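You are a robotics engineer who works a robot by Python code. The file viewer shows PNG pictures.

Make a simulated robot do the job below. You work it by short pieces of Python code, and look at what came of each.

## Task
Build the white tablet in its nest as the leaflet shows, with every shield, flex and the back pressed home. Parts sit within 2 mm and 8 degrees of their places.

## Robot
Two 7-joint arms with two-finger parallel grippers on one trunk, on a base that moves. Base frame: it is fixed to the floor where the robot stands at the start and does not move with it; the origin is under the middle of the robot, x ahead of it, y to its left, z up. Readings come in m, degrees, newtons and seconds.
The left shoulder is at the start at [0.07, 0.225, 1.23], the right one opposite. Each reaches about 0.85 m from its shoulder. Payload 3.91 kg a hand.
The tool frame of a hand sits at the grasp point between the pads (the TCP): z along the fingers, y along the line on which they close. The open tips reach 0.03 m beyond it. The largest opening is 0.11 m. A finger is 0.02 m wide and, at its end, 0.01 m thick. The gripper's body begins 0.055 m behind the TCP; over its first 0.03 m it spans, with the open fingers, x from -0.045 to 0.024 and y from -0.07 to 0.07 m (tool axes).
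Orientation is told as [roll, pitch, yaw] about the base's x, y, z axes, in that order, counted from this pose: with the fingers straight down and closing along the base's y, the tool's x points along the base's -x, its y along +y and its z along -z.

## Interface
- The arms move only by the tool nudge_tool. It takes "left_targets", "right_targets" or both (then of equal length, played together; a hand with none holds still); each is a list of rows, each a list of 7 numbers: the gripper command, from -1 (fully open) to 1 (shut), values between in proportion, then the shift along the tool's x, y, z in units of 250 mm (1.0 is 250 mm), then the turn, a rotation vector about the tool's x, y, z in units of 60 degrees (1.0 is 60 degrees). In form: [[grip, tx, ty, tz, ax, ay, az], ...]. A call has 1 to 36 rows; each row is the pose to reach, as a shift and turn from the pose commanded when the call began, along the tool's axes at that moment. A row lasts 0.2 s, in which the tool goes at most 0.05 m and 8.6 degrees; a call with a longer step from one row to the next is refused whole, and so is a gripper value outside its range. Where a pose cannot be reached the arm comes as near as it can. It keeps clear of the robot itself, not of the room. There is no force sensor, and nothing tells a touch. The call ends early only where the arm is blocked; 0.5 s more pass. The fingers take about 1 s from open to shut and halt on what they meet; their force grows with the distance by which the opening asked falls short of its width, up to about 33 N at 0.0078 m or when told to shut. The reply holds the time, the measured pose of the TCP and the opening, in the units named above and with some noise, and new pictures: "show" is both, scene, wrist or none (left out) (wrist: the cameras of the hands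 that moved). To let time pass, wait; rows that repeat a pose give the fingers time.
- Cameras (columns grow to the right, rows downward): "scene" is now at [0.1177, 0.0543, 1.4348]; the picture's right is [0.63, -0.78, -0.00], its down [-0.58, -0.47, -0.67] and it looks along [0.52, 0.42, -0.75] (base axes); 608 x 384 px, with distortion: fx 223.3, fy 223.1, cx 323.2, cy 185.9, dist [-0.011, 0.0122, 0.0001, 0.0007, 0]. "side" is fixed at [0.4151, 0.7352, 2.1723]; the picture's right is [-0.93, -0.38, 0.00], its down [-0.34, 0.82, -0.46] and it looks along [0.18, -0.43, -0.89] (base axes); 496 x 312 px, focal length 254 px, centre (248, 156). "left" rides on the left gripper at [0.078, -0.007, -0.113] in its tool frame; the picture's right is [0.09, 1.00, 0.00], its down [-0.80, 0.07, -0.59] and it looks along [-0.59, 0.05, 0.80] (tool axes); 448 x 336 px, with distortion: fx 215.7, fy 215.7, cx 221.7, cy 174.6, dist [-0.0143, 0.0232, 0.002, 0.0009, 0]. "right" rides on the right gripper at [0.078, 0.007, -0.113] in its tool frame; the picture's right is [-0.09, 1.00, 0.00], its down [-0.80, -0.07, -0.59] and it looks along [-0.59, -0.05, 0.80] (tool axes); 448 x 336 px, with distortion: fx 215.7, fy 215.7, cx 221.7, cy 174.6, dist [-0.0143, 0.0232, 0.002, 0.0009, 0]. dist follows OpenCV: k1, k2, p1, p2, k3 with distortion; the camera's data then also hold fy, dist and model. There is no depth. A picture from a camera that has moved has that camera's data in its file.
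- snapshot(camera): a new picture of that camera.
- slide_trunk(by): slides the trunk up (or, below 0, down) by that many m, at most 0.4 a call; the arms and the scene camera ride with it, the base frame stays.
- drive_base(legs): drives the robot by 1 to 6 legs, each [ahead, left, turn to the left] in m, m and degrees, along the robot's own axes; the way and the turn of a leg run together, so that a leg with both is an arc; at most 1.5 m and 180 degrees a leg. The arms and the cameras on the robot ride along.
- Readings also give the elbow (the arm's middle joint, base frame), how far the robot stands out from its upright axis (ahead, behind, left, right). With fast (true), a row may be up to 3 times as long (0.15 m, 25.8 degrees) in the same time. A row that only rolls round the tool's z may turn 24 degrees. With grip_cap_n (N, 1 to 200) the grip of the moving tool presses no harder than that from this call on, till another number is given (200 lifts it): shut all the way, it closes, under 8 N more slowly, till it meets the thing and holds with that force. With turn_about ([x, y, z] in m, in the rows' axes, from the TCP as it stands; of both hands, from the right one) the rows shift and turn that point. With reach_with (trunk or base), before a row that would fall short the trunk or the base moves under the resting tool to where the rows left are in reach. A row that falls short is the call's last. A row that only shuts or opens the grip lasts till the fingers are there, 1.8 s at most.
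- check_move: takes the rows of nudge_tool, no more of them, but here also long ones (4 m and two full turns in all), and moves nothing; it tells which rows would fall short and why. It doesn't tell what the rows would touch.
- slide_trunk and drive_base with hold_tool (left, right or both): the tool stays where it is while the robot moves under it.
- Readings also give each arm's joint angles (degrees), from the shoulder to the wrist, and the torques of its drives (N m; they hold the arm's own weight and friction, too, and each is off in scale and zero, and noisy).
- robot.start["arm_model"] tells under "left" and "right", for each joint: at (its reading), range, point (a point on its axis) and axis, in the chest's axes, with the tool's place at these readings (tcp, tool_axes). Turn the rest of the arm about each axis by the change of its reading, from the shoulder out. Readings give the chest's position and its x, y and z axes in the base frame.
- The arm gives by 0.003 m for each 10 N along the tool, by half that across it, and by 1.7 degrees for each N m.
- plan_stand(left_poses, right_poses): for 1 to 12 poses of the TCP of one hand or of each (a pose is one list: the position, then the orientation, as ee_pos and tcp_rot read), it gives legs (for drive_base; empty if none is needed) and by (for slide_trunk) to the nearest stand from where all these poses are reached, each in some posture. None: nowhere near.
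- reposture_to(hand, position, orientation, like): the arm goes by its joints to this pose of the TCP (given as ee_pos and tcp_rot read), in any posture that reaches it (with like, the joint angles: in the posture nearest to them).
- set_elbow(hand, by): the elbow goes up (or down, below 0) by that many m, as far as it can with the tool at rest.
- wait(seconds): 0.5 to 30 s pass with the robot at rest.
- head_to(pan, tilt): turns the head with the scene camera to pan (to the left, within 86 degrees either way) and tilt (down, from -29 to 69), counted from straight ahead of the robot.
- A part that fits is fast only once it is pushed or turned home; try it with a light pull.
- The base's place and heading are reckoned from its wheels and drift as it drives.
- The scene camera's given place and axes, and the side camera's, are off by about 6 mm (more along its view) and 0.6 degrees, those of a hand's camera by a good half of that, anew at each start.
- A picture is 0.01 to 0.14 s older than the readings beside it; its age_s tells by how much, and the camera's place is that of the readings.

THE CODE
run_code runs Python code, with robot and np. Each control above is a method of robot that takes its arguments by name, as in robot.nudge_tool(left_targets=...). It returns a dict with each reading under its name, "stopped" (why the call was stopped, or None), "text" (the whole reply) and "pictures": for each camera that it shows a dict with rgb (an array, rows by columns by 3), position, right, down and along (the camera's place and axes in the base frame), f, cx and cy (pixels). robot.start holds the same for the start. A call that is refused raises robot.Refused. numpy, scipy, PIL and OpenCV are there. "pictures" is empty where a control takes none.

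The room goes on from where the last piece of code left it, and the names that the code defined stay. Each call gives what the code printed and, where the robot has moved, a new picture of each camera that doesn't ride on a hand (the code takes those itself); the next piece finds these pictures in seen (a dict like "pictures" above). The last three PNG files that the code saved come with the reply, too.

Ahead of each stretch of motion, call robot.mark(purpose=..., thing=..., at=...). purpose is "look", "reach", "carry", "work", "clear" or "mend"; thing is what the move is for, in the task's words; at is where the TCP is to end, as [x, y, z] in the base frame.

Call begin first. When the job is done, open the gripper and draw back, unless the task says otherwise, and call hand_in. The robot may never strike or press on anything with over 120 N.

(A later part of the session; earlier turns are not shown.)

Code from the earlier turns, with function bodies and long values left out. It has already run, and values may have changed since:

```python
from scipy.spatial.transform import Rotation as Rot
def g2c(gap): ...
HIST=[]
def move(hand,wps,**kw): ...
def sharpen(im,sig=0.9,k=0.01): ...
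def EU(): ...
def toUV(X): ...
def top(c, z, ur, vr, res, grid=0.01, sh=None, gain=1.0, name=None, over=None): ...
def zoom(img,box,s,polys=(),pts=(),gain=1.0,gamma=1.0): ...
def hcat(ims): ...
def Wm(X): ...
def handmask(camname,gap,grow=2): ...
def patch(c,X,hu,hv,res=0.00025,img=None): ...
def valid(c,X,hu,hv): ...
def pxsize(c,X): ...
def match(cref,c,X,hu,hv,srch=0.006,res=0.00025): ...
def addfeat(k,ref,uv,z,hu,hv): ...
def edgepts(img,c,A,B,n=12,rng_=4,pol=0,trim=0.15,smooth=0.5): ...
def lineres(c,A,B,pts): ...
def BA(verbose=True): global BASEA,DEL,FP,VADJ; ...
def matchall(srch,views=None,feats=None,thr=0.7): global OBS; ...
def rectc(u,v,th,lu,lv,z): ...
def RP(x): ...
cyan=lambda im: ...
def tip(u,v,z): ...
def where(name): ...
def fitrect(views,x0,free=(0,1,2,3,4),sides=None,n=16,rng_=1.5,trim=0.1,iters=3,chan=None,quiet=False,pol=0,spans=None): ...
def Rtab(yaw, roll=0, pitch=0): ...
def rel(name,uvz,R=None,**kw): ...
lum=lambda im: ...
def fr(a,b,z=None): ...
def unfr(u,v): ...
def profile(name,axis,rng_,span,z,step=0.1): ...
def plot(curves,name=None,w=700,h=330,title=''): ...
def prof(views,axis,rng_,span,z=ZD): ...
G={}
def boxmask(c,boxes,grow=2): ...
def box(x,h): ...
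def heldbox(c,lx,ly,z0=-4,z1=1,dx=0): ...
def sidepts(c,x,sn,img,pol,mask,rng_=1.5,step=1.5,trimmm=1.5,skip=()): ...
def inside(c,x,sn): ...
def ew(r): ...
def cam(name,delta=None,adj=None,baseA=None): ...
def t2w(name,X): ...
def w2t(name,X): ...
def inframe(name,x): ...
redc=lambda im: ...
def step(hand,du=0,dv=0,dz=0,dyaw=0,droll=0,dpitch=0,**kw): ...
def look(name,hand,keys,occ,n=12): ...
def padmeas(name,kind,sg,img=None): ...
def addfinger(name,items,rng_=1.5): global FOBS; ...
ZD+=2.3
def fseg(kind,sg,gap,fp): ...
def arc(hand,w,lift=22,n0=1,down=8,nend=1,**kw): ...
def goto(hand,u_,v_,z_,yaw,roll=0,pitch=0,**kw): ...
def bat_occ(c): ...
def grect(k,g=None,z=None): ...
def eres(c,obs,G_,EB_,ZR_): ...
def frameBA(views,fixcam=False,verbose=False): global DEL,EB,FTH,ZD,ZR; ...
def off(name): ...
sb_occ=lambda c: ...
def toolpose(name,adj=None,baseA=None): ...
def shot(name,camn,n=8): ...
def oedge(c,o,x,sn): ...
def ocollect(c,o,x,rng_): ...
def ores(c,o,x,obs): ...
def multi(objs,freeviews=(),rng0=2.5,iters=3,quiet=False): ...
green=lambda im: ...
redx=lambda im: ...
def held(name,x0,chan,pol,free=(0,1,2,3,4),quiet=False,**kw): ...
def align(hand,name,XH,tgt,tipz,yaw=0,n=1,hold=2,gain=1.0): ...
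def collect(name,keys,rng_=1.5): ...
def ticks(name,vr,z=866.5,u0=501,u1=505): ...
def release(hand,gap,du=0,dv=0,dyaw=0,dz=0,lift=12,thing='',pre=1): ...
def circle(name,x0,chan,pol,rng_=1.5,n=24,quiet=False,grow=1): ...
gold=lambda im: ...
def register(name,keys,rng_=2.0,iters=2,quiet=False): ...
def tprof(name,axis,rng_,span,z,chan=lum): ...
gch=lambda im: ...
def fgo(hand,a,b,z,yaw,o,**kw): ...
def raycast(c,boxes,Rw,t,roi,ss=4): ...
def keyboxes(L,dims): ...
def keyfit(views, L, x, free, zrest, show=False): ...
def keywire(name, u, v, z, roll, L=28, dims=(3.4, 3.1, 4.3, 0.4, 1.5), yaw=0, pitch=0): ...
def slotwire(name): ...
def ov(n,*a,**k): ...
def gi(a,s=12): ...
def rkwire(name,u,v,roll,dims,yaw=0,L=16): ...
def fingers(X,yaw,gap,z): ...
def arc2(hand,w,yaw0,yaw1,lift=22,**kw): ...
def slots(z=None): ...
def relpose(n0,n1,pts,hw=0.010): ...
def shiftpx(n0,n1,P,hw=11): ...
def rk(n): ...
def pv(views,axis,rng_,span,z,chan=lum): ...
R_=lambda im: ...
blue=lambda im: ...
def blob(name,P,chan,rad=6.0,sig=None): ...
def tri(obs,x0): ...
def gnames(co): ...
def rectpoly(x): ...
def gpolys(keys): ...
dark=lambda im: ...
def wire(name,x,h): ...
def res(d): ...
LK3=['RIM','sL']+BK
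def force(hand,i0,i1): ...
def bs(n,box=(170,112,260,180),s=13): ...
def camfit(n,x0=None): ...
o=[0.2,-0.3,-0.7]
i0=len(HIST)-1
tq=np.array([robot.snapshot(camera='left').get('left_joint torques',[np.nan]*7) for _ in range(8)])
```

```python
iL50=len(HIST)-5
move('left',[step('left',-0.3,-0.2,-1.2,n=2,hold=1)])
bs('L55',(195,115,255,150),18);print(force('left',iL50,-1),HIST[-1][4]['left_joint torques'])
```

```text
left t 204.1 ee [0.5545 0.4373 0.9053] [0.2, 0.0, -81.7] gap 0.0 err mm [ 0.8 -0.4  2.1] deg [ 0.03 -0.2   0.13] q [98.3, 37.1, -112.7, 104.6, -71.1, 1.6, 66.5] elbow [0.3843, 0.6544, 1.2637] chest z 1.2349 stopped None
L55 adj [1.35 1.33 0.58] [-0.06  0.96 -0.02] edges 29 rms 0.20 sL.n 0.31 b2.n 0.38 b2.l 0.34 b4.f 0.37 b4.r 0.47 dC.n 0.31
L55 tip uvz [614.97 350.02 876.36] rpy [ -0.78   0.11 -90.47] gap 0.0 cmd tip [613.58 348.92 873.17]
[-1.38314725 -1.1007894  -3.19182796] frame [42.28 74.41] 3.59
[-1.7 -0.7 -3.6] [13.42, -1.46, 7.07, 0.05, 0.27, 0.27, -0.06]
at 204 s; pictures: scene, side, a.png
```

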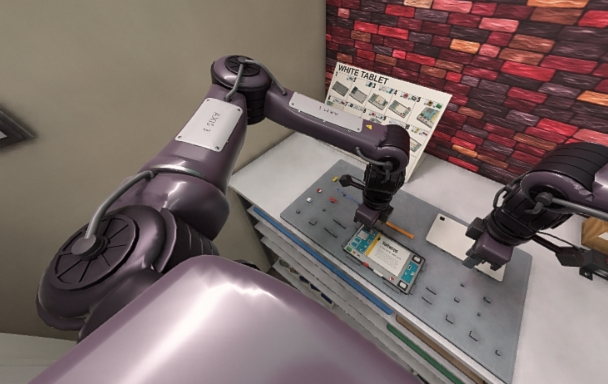

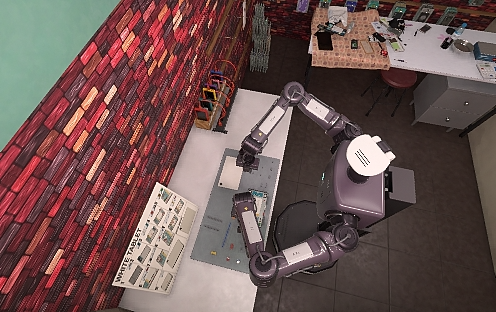

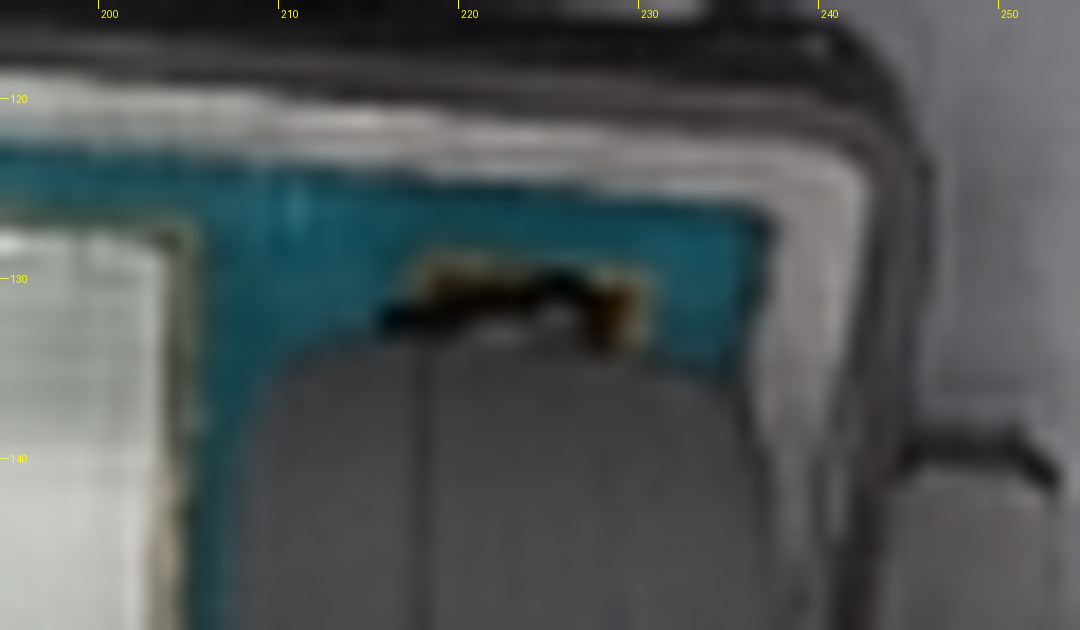

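```python
Rz=Rot.from_euler('z',-11.5,degrees=True).as_matrix()[:2,:2];relc=np.array([1.1,-5.1]);d=Rz@relc-relc+[1.3+.5,1.0+.4];print(d)
move('left',[step('left',d[0],d[1],0.3,-11.5,n=5,hold=1)])
bs('L56',(195,115,255,150),18);print(force('left',iL50,-1),HIST[-1][4]['left_joint torques'])
top(cam('L56'),(ZD-.7)/1e3,(0.600,0.630),(0.345,0.370),0.00004,grid=0.005,gain=2.2,over=gpolys(['cM','cS']),name='b.png')
```

```text
[0.76114071 1.28307928]
left t 205.4 ee [0.5541 0.4377 0.9055] [0.1, -0.1, -93.1] gap 0.0 err mm [-0.2 -1.4  2. ] deg [-0.11 -0.09  0.23] q [99.0, 37.0, -113.6, 104.7, -70.5, 2.3, 55.1] elbow [0.3835, 0.6508, 1.265] chest z 1.2348 stopped None
L56 adj [1.16 1.54 1.55] [0.06 0.63 0.03] edges 26 rms 0.19 bCo.f 0.37 b4.f 0.37 dC.r 0.40
L56 tip uvz [614.58 350.58 876.97] rpy [  -0.61   -0.12 -101.79] gap 0.0 cmd tip [614.35 350.2  873.47]
[-0.23095064 -0.38256469 -3.50083361] frame [41.88 74.97] 4.2
[-0.9  1.5 -1.9] [14.24, -0.17, 7.09, -0.4, 0.07, -0.11, -0.19]
at 206 s; pictures: scene, side, a.png, b.png
```

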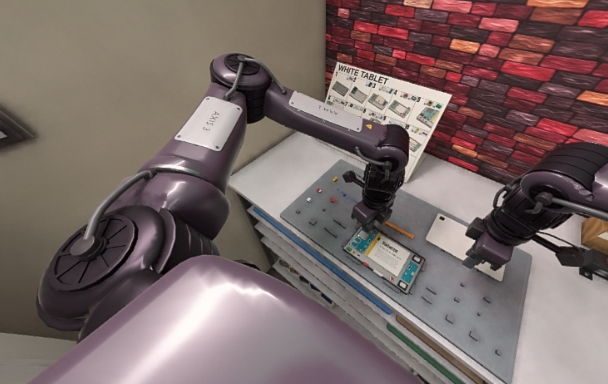

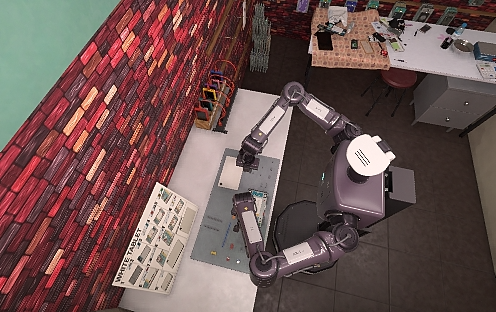

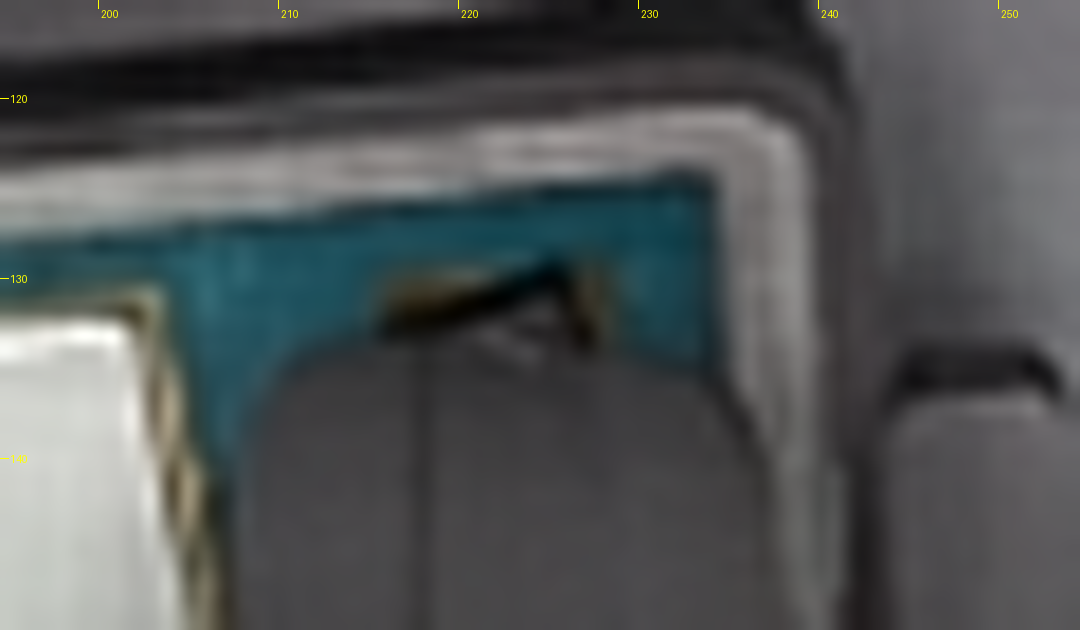

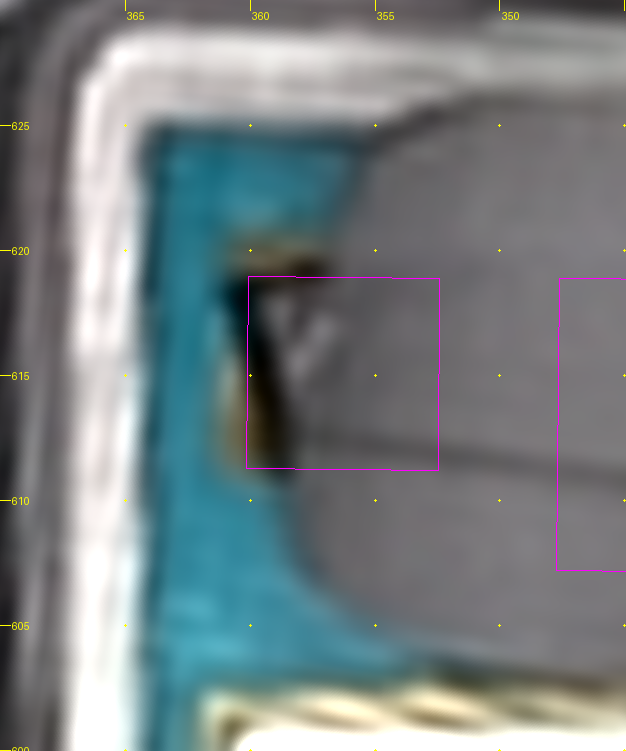

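```python
o=[-0.3,-0.4,-0.9]
move('left',[step('left',0,0,5.0,n=2),fgo('left',42.6,63.0,6.5,-90,o,n=2),fgo('left',42.6,62.8,2.4,-90,o,n=2,hold=1)])
bs('L57',(200,105,250,145),18);print(force('left',iL50,-1),HIST[-1][4]['left_joint torques'])
def camview(n):
    t=fr(*G['cS'][:2]);q,d=blob(n,[t[0],t[1]-.5,ZD+3.7],lum);print('ring offset',d+[0,-.5])
    cen=t+d+[0,-.5]
    return top(cam(n),(ZD+3.0)/1e3,(0.603,0.626),(0.345,0.368),0.00004,grid=0.005,gain=2.2,over=gpolys(['cM','cS']))
camview('L57').save('b.png')
```

```text
left t 210.3 ee [0.5557 0.4265 0.9049] [0.3, 0.1, -81.9] gap 0.0 err mm [-1.  -0.6  0.6] deg [ 0.14 -0.28 -0.07] q [98.3, 35.0, -113.0, 104.0, -70.7, 1.8, 67.7] elbow [0.3935, 0.6462, 1.266] chest z 1.2346 stopped None
L57 adj [ 0.29  1.52 -0.21] [-0.12  0.18  0.38] edges 30 rms 0.15 b2.l 0.40 b4.f 0.32 b4.r 0.56 dC.l -0.34
L57 tip uvz [614.44 339.01 874.63] rpy [  0.03  -0.04 -90.35] gap 0.0 cmd tip [614.88 338.   874.27]
[ 0.44133181 -1.0074265  -0.36548514] frame [41.85 63.4 ] 1.87
[-0.   0.3  0.2] [15.37, -1.0, 8.27, -0.81, 0.04, -0.17, -0.2]
ring offset [0.3 0. ]
at 210 s; pictures: scene, side, a.png, b.png
```

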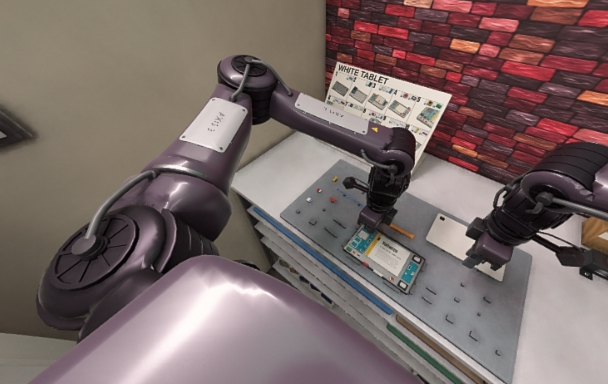

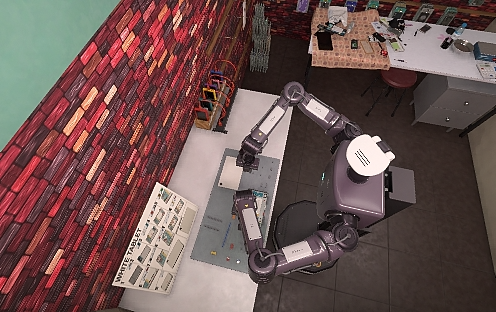

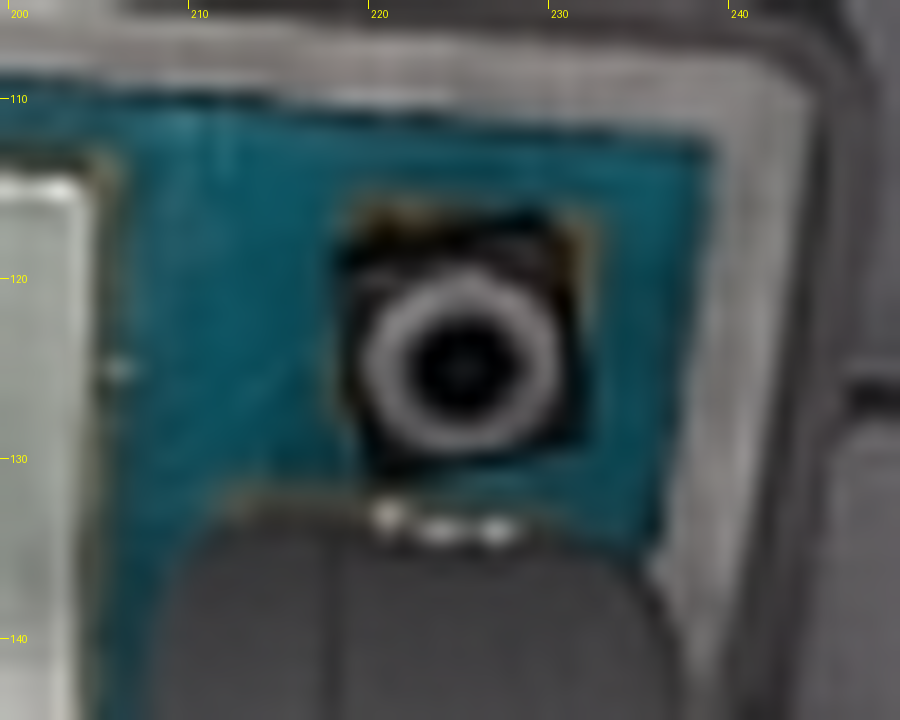

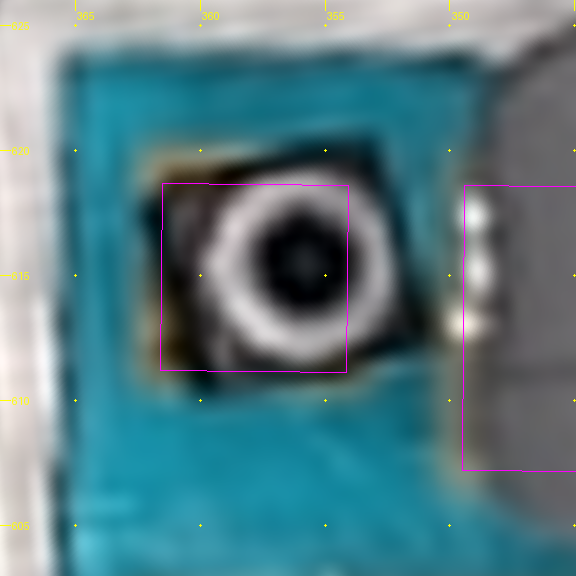

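```python
move('left',[step('left',0.6,2.0,0.15,n=2),step('left',-0.6,3.4,0.15,n=3,hold=1)])
bs('L58',(200,110,250,150),18);print(force('left',iL50,-1),HIST[-1][4]['left_joint torques'])
camview('L58').save('b.png')
```

```text
left t 211.6 ee [0.5552 0.43   0.9046] [0.3, 0.0, -81.9] gap 0.0 err mm [-0.4 -0.4  0.2] deg [ 0.04 -0.3  -0.07] q [98.5, 35.7, -113.0, 104.4, -70.7, 1.8, 67.4] elbow [0.387, 0.6499, 1.2638] chest z 1.2346 stopped None
L58 adj [0.08 0.76 0.16] [-0.34  0.21  0.12] edges 30 rms 0.11 b2.l 0.42
L58 tip uvz [613.95 341.54 875.59] rpy [  0.02  -0.32 -90.55] gap 0.0 cmd tip [614.28 341.4  874.42]
[ 0.33466401 -0.13944535 -1.17475816] frame [41.34 65.93] 2.82
[-0.6  2.4  1.7] [15.45, 0.43, 8.25, -0.74, -0.21, -0.26, -0.11]
ring offset [0.3 0.2]
at 212 s; pictures: scene, side, a.png, b.png
```

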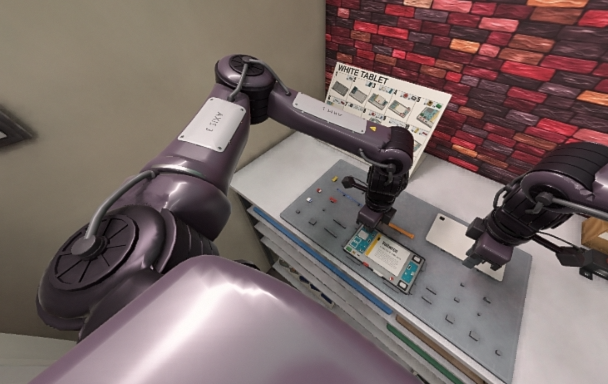

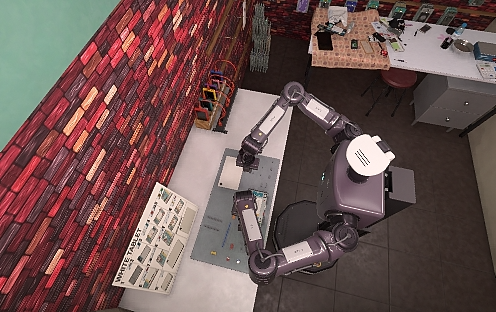

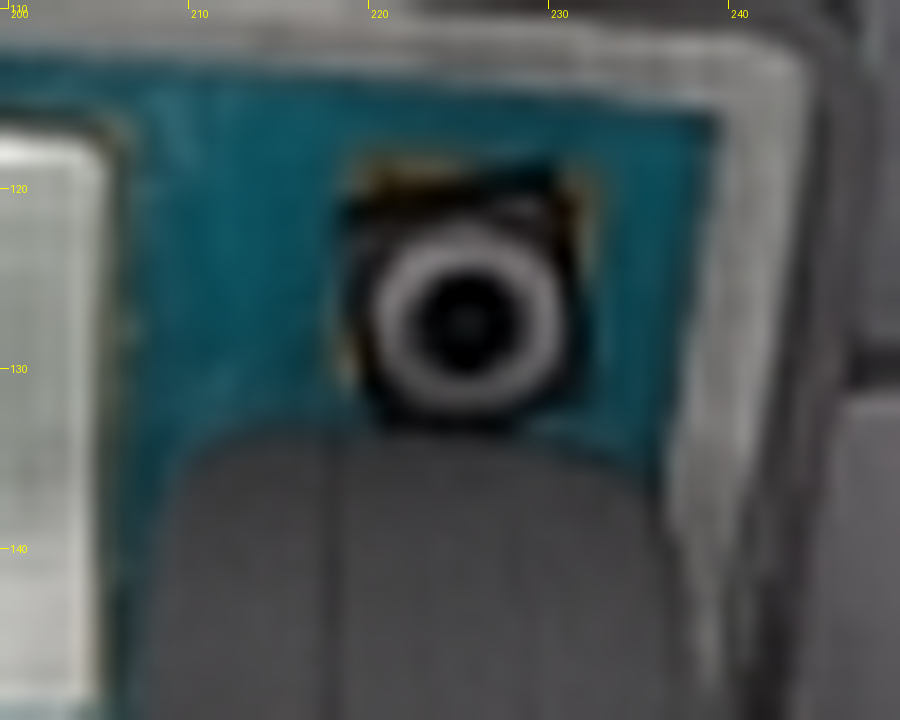

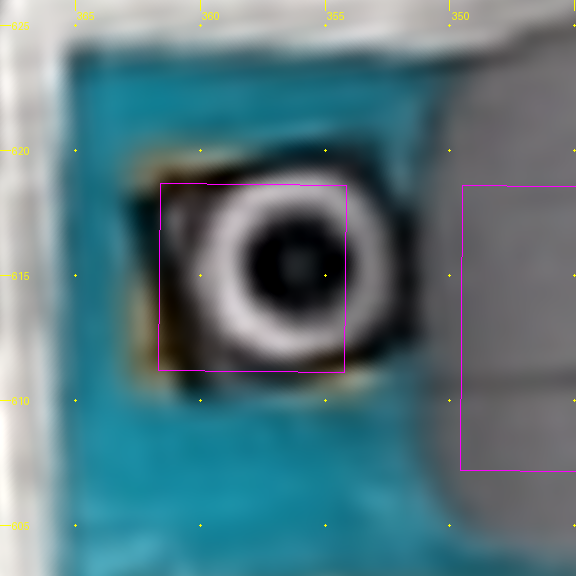

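```python
move('left',[step('left',0,0,-0.8,n=1),step('left',-1.3,1.5,-0.8,n=3,hold=1)])
bs('L59',(200,110,250,150),18);print(force('left',iL50,-1),HIST[-1][4]['left_joint torques'])
camview('L59').save('b.png')
```

```text
left t 216.2 ee [0.555  0.4307 0.9036] [0.3, 0.0, -81.9] gap 0.0 err mm [ 0.9 -1.  -0. ] deg [ 0.04 -0.3  -0.07] q [98.4, 36.0, -113.1, 104.6, -70.6, 1.6, 67.3] elbow [0.3894, 0.6517, 1.2652] chest z 1.2346 stopped None
L59 adj [0.19 0.58 0.29] [-0.51  0.5  -0.02] edges 30 rms 0.19 b2.l 0.32 b4.r 0.50
L59 tip uvz [613.28 342.91 874.06] rpy [ -0.28  -0.39 -90.74] gap 0.0 cmd tip [612.98 342.9  873.62]
[-0.29294819 -0.00458328 -0.43952905] frame [40.65 67.29] 1.29
[-1.2  2.   0.2] [14.82, 0.06, 7.59, -0.42, -0.12, -0.05, -0.14]
ring offset [0.2 1.8]
at 216 s; pictures: scene, side, a.png, b.png
```

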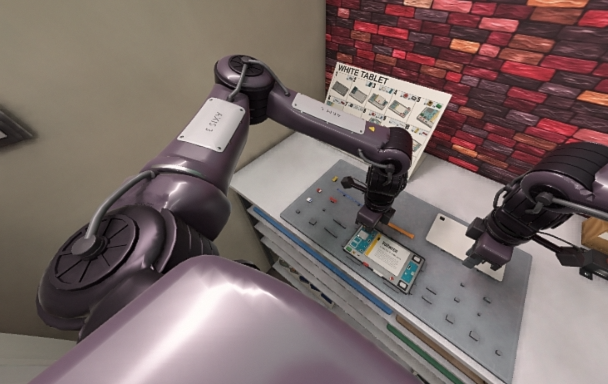

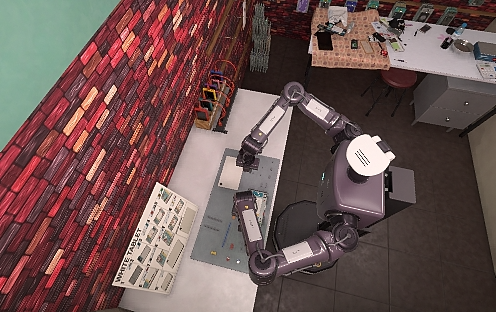

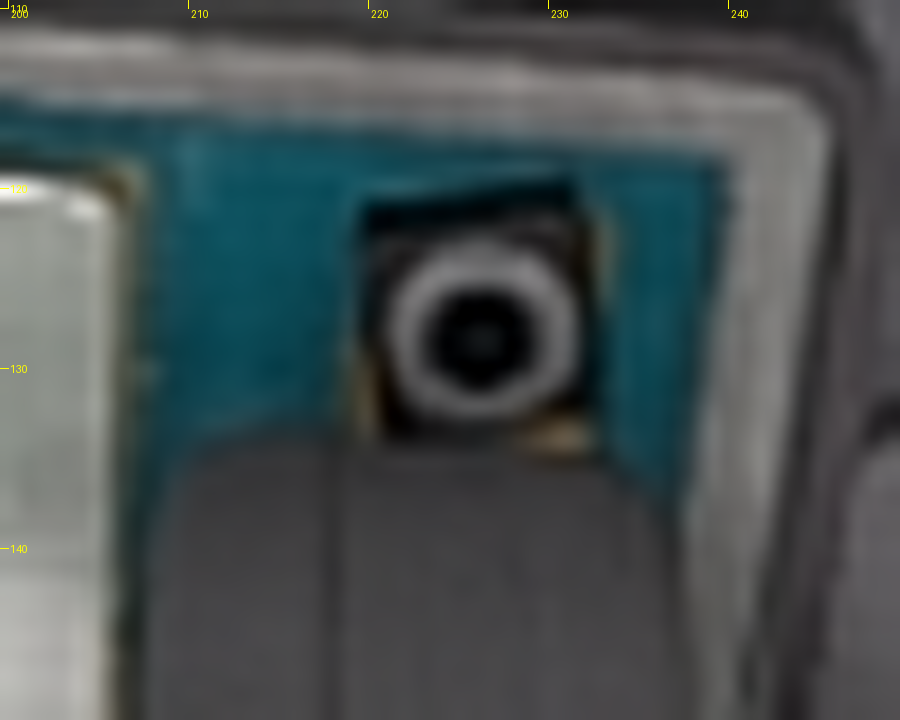

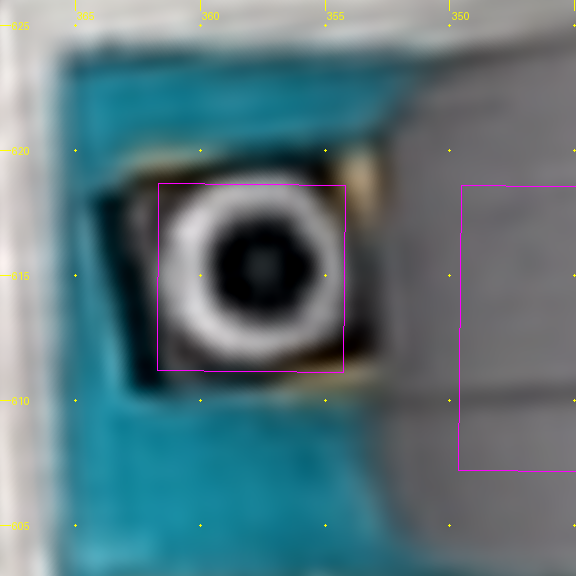

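```python
move('left',[step('left',-1.4,2.2,0.15,n=4,hold=1)])
bs('L60',(200,110,250,150),18);print(force('left',iL50,-1),HIST[-1][4]['left_joint torques'])
def camview(n,dv=0):
    t=fr(*G['cS'][:2]);q,d=blob(n,[t[0],t[1]+dv,ZD+3.7],lum);print('ring offset',d+[0,dv])
    return top(cam(n),(ZD+3.0)/1e3,(0.603,0.626),(0.347,0.372),0.00004,grid=0.005,gain=2.2,over=gpolys(['cM','cS']))
camview('L60',3).save('b.png')
```

```text
left t 217.4 ee [0.5506 0.434  0.9043] [0.3, 0.1, -81.9] gap 0.0 err mm [-1.7  0.4  0.5] deg [ 0.14 -0.28 -0.07] q [98.4, 36.4, -113.1, 105.0, -70.7, 1.5, 67.2] elbow [0.3883, 0.6502, 1.2655] chest z 1.2346 stopped None
L60 adj [ 1.68 -0.06 -0.16] [-0.58  0.59 -0.1 ] edges 30 rms 0.21 RIM.f -0.50 sL.n 0.41 bCo.f 0.37 b4.f 0.51 b4.n -0.30 dC.r 0.33
L60 tip uvz [612.12 344.84 874.35] rpy [ -0.45  -0.42 -90.84] gap 0.0 cmd tip [611.58 345.1  873.77]
[-0.53755228  0.26574059 -0.58074883] frame [39.48 69.21] 1.58
[-0.9  1.6  2.2] [15.65, -0.07, 8.36, -0.52, -0.05, -0.09, -0.11]
ring offset [0.  3.4]
at 218 s; pictures: scene, side, a.png, b.png
```

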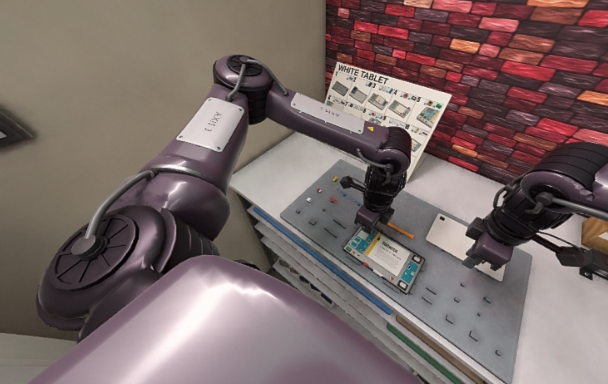

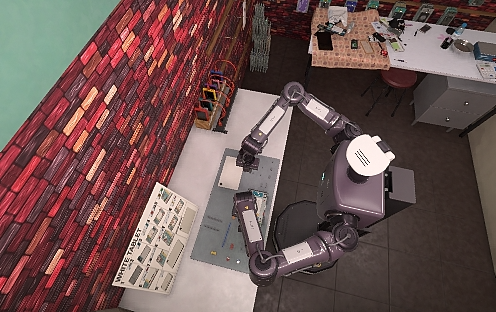

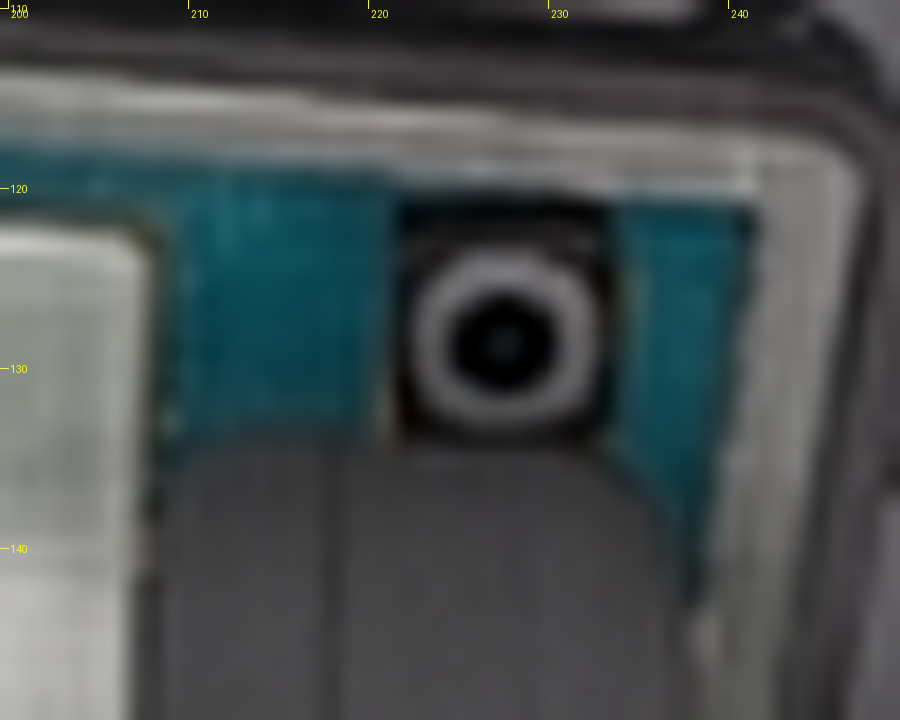

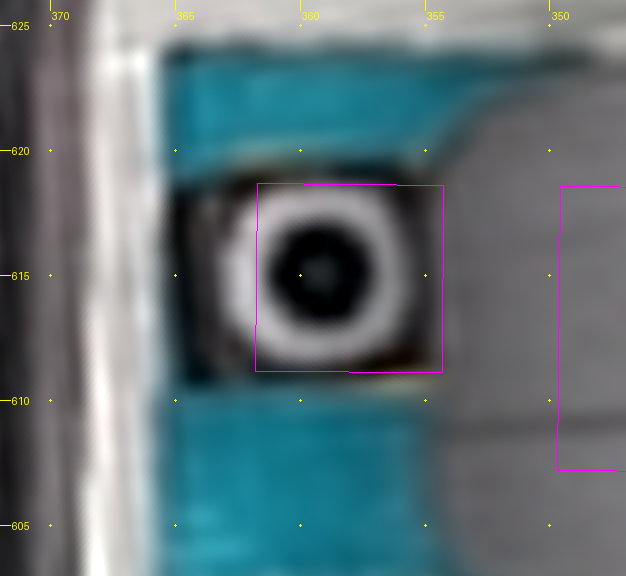

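```python
move('left',[step('left',-0.5,1.0,0,n=2,hold=1)])
bs('L61',(200,110,250,150),18);print(force('left',iL50,-1),HIST[-1][4]['left_joint torques'])
camview('L61',4).save('b.png')
```

```text
left t 218.7 ee [0.5512 0.4344 0.9039] [0.3, 0.0, -82.0] gap 0.0 err mm [-0.5 -0.2  0.1] deg [ 0.04 -0.3  -0.17] q [98.4, 36.8, -113.2, 105.4, -70.7, 1.4, 67.1] elbow [0.3841, 0.6487, 1.2636] chest z 1.2346 stopped None
L61 adj [1.37 0.37 0.06] [-0.4   0.71 -0.08] edges 28 rms 0.15 RIM.f -0.76 sL.n 0.43 bCo.f 0.32 b4.f 0.52
L61 tip uvz [611.19 345.9  874.3 ] rpy [ -0.55  -0.3  -90.9 ] gap 0.0 cmd tip [611.08 346.1  873.77]
[-0.10813454  0.20085704 -0.53469208] frame [38.54 70.26] 1.53
[-0.7  2.3  1.9] [15.64, 0.22, 8.08, -0.67, -0.14, -0.21, -0.1]
ring offset [-0.2  4.2]
at 219 s; pictures: scene, side, a.png, b.png
```

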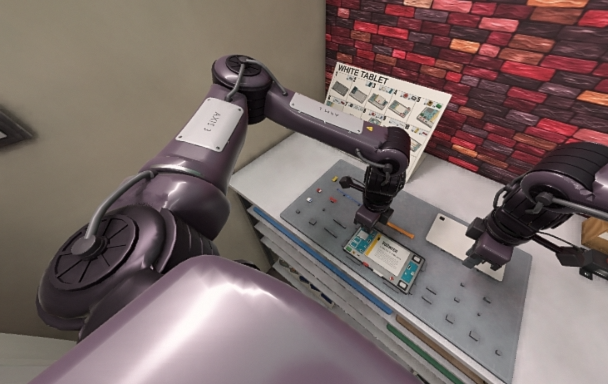

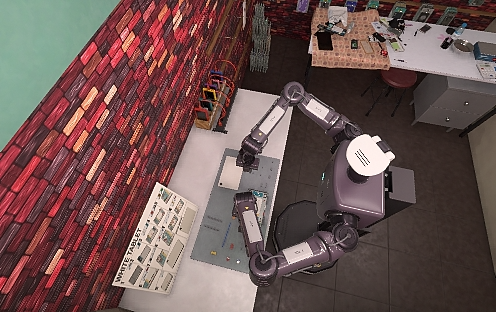

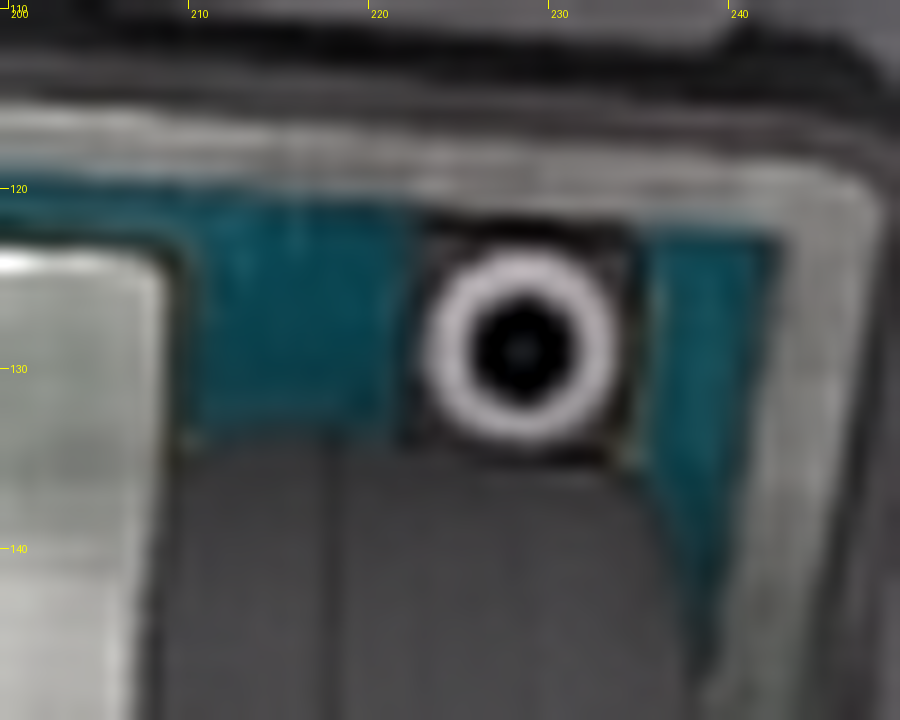

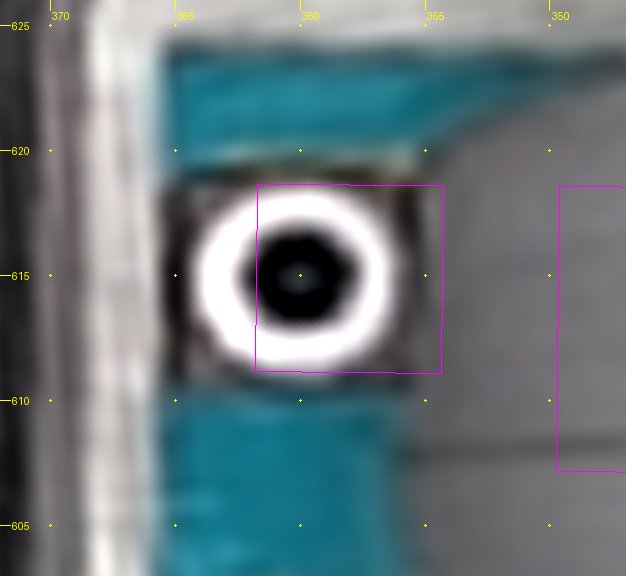

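```python
o=[-0.3,-0.5,-0.9]
move('left',[step('left',0.3,-1.8,0.4,n=1),step('left',1.0,-1.8,5.0,n=2),fgo('left',42.0,77.3,6.3,-90,o,n=2),fgo('left',42.0,77.3,1.9,-90,o,n=3,hold=1)])
bs('L62',(200,110,250,150),18);print(force('left',iL50,-1),HIST[-1][4]['left_joint torques'])
top(cam('L62'),(ZD-.7)/1e3,(0.603,0.626),(0.347,0.372),0.00004,grid=0.005,gain=2.2,over=gpolys(['cM','cS']),name='b.png')
```

```text
left t 220.9 ee [0.5559 0.4424 0.906 ] [0.4, 0.1, -82.0] gap 0.0 err mm [1.9 1.1 2.2] deg [ 0.16 -0.38 -0.17] q [98.5, 37.5, -113.1, 104.7, -70.8, 1.6, 65.8] elbow [0.3812, 0.6537, 1.2665] chest z 1.2347 stopped None
L62 adj [0.19 0.05 1.02] [-0.05  0.3  -0.03] edges 29 rms 0.17 b2.n 0.45 b2.l 0.38 b4.f 0.30 dC.n 0.36
L62 tip uvz [615.89 352.69 877.21] rpy [ -0.01   0.06 -90.8 ] gap 0.0 cmd tip [614.42 352.41 873.77]
[-1.46810159 -0.28469469 -3.44016733] frame [43.17 77.1 ] 4.44
[-0.7  1.  -2.8] [13.81, -0.46, 7.21, -0.49, -0.05, -0.13, -0.15]
at 221 s; pictures: scene, side, a.png, b.png
```

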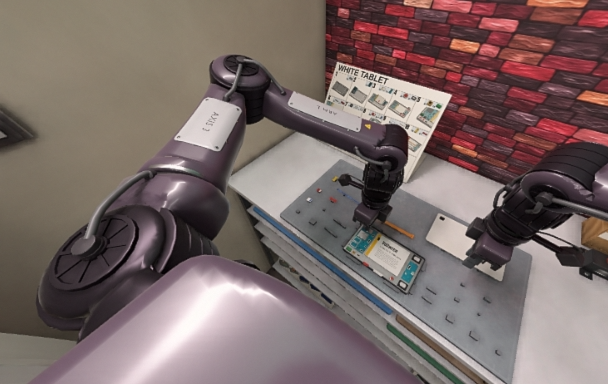

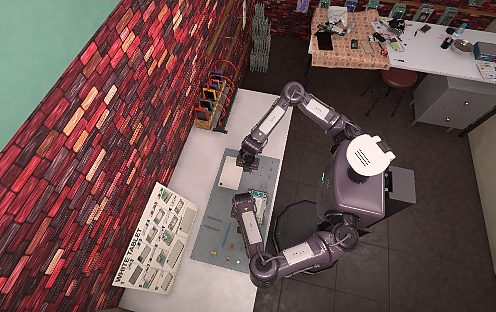

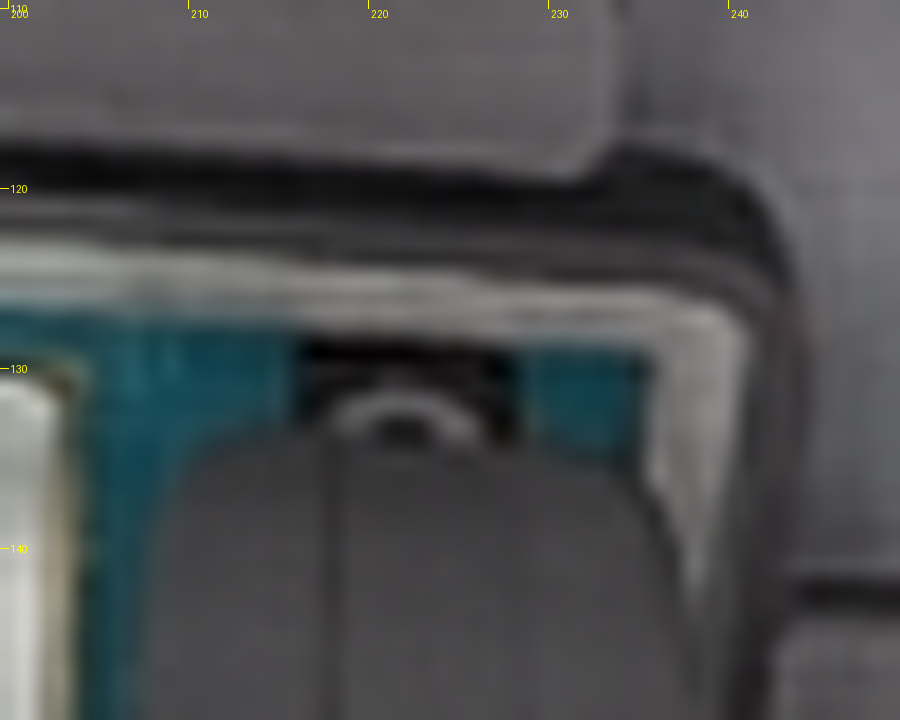

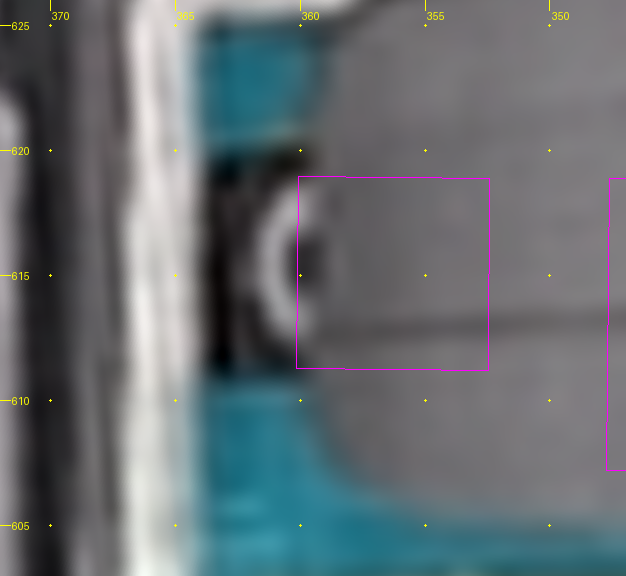

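```python
move('left',[step('left',0.6,-4.0,0.1,n=5,hold=1)])
bs('L63',(200,110,250,150),18);print(force('left',iL50,-1),HIST[-1][4]['left_joint torques'])
top(cam('L63'),(ZD-.7)/1e3,(0.603,0.626),(0.347,0.372),0.00004,grid=0.005,gain=2.2,over=gpolys(['cM','cS']),name='b.png')
```

```text
left t 225.6 ee [0.5549 0.4379 0.9051] [0.2, 0.4, -82.1] gap 0.0 err mm [-0.3  0.5  1.2] deg [ 0.42 -0.14 -0.27] q [98.4, 36.6, -113.0, 104.2, -71.2, 1.7, 66.2] elbow [0.3871, 0.653, 1.2645] chest z 1.2348 stopped None
L63 adj [1.77 0.76 0.13] [-0.04  0.79 -0.02] edges 29 rms 0.27 RIM.l -0.43 b2.n 0.41 b4.f 0.35 b4.r 0.36 dC.r 0.51 dC.l -0.46 kN.l 0.41
L63 tip uvz [615.95 349.74 875.68] rpy [ -0.6    0.34 -90.82] gap 0.0 cmd tip [615.02 348.41 873.87]
[-0.93086618 -1.33328733 -1.81164121] frame [43.26 74.14] 2.91
[ 0.1 -1.3 -5.3] [13.06, -1.24, 7.53, -0.48, 0.54, 0.0, -0.09]
at 226 s; pictures: scene, side, a.png, b.png
```

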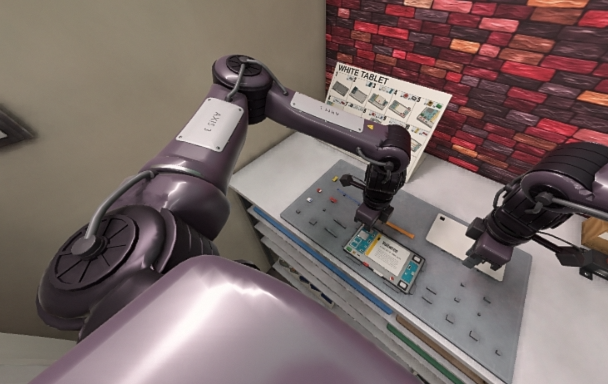

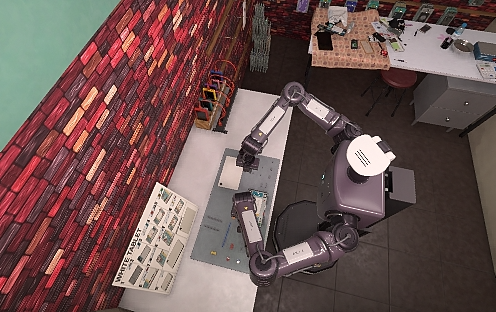

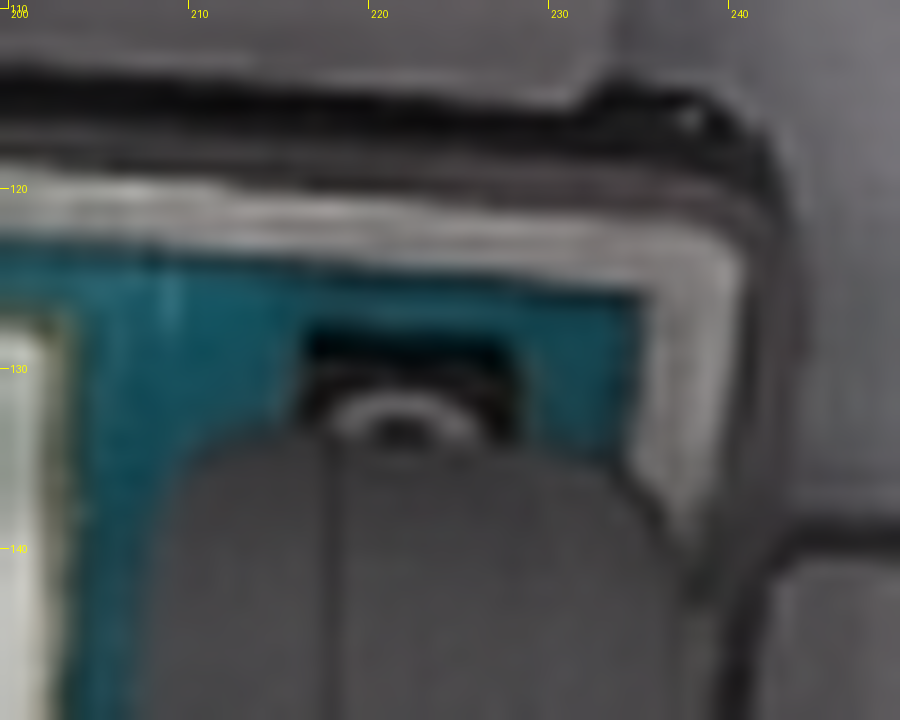

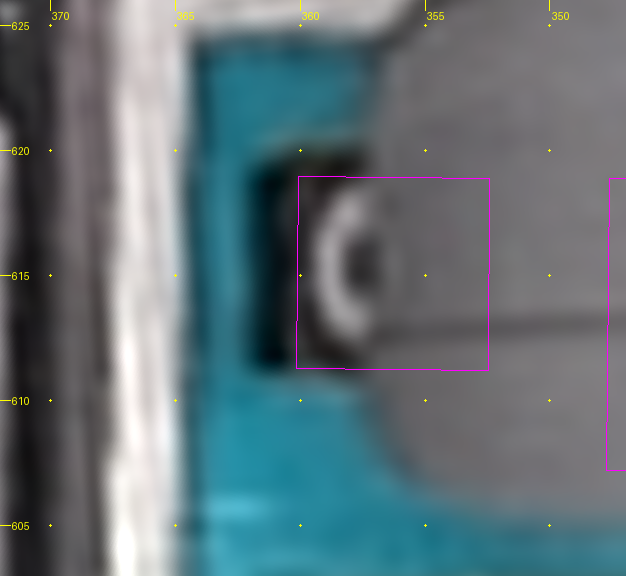

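```python
move('left',[step('left',-0.1,-1.1,0.2,n=2,hold=1)])
bs('L64',(200,110,250,150),18);print(force('left',iL50,-1),HIST[-1][4]['left_joint torques'])
top(cam('L64'),(ZD-.7)/1e3,(0.603,0.626),(0.347,0.372),0.00004,grid=0.005,gain=2.2,over=gpolys(['cM','cS']),name='b.png')
```

```text
left t 226.3 ee [0.5552 0.4363 0.9063] [0.3, 0.3, -82.1] gap 0.0 err mm [-0.1 -0.   2.2] deg [ 0.34 -0.26 -0.27] q [98.4, 36.6, -112.9, 104.3, -71.1, 1.6, 66.4] elbow [0.3871, 0.6521, 1.2639] chest z 1.2348 stopped None
L64 adj [ 0.92  1.06 -0.59] [-0.    1.09  0.03] edges 29 rms 0.26 RIM.l -0.44 b2.n 0.39 b2.l 0.40 b4.f 0.37 dC.r 0.49 dC.l -0.43 kN.l 0.46
L64 tip uvz [616.11 348.39 875.78] rpy [ -0.75   0.36 -90.81] gap 0.0 cmd tip [614.92 347.31 874.07]
[-1.18847114 -1.08456368 -1.71451934] frame [43.43 72.8 ] 3.01
[-1.1 -0.1 -4.3] [13.23, -1.04, 6.98, -0.19, 0.19, 0.04, -0.08]
at 226 s; pictures: scene, side, a.png, b.png
```

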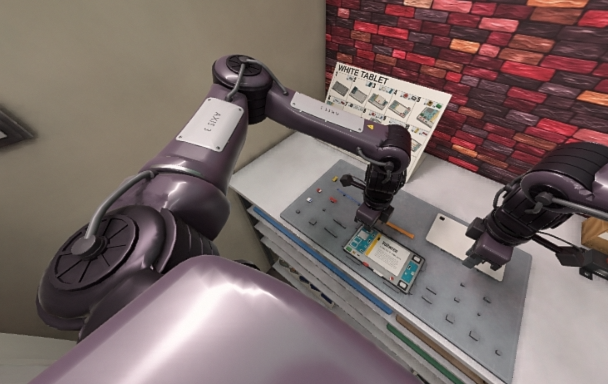

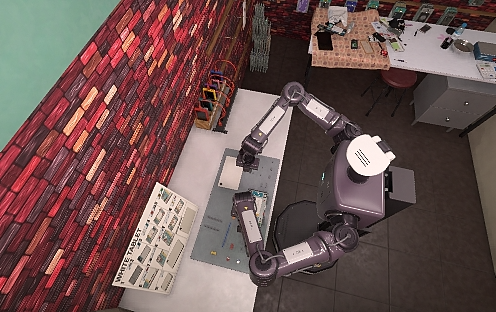

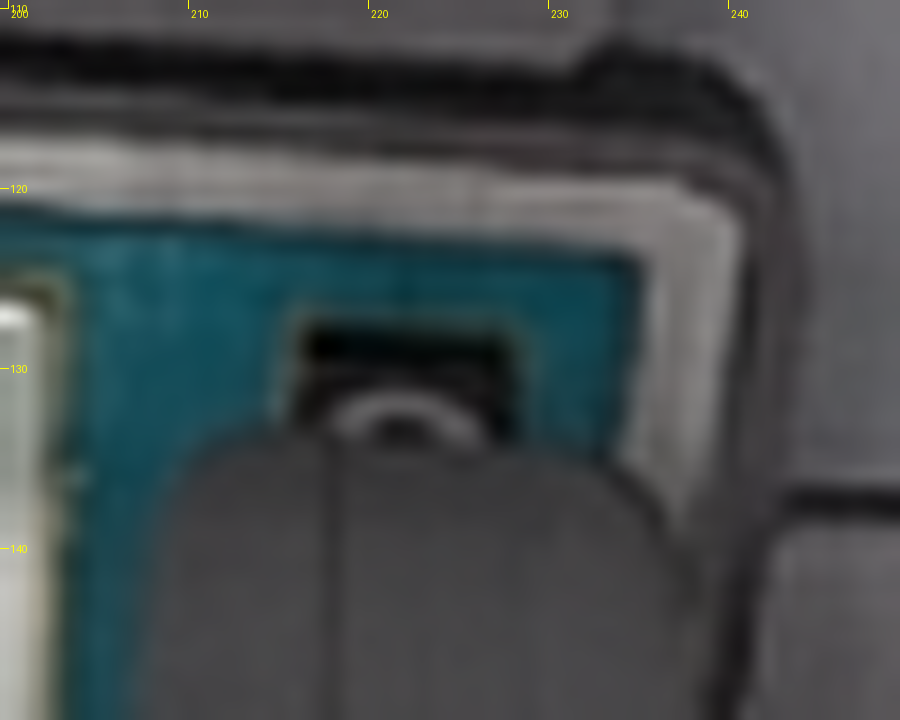

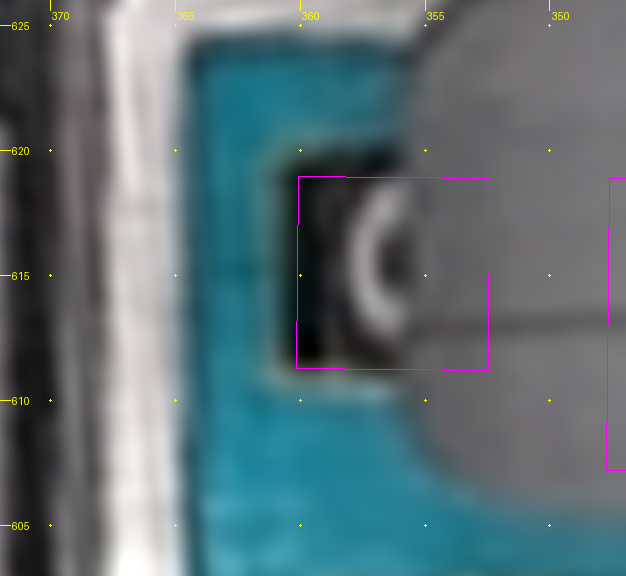

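```python
robot.mark(purpose='work',thing='rear camera',at=list(tip(*fr(42.3,73),ZD+3.5)))
move('left',[step('left',0.4,0.4,-3.3,n=3,hold=2)])
bs('L65',(200,110,250,150),18);print(force('left',iL50,-1))
robot.mark(purpose='reach',thing='red card',at=list(tip(642.3,551.1,873.9)))
w=goto('left',642.3,551.0,881.5,-89.4,g=g2c(0.020))
ws=[step('left',0,0,5.5,n=2),step('left',0,0,14,n=1)]
move('left',ws)
X,r=look('L66','left',LK3,lambda c:[],n=16)
move('left',arc('left',w,lift=12)[1:])
shot('L67','left',24);X,r=where('L67');print(off('L67'))
c=cam('L67');im=sharpen(c['rgbf'],0.7,0.02)
zoom(im,(196,115,250,160),16,gain=1.4).save('b.png')
top(cam('L66'),(ZD+1.5)/1e3,(0.57,0.63),(0.315,0.372),0.00008,grid=0.01,gain=1.3,over=gpolys(['cM','cS','cB']),name='s.png')
```

```text
left t 227.4 ee [0.5554 0.4361 0.9062] [0.1, 0.2, -82.1] gap 0.0 err mm [-0.2 -0.7  5.4] deg [ 0.21 -0.07 -0.27] q [98.3, 36.6, -112.8, 103.9, -71.1, 2.0, 66.0] elbow [0.3864, 0.6489, 1.2645] chest z 1.2356 stopped None
L65 adj [ 0.81  0.75 -0.53] [-0.02  0.77  0.04] edges 29 rms 0.29 RIM.l -0.42 b2.n 0.40 b2.l 0.40 b4.f 0.36 dC.r 0.46 dC.l -0.49 kF.l 0.31 kN.l 0.35
L65 tip uvz [616.25 348.32 876.21] rpy [ -0.71   0.26 -90.83] gap 0.0 cmd tip [615.32 347.71 870.77]
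[-0.9356982  -0.61349613 -5.44609429] frame [43.58 72.73] 3.45
[  0.5   0.4 -11. ]
left t 228.7 ee [0.5565 0.4365 0.9155] [0.0, -0.1, -82.0] gap 0.0 err mm [ 0.9 -0.3  0.7] deg [-0.1  -0.01 -0.17] q [99.2, 37.2, -112.0, 104.8, -72.2, 2.8, 66.3] elbow [0.3841, 0.656, 1.2663] chest z 1.2349 stopped None
L66 adj [1.24 0.83 0.17] [-0.12  1.09 -0.1 ] edges 30 rms 0.28 RIM.f -0.86 RIM.l -0.31 sL.n 0.34 b2.r 0.43 b2.n 0.33 b4.f 0.46 kN.l 0.40
L66 tip uvz [616.42 348.54 885.36] rpy [ -1.13   0.01 -90.87] gap 0.0 cmd tip [615.32 347.71 884.77]
left t 231.1 ee [0.5508 0.6421 0.9121] [-0.1, -0.3, -80.7] gap 0.0202 err mm [-0.8  0.3  0.6] deg [-0.31  0.05 -0.  ] q [107.4, 59.2, -124.1, 95.0, -70.1, 7.2, 35.3] elbow [0.2903, 0.7222, 1.2721] chest z 1.2304 stopped None
L67 tip uvz [641.9  550.81 881.35] rpy [ -0.13  -0.26 -89.48] gap 0.0202 cmd tip [642.3 551.  881.5]
[0.39602974 0.19139816 0.15376236]
at 231 s; pictures: scene, side, a.png, b.png, s.png
```

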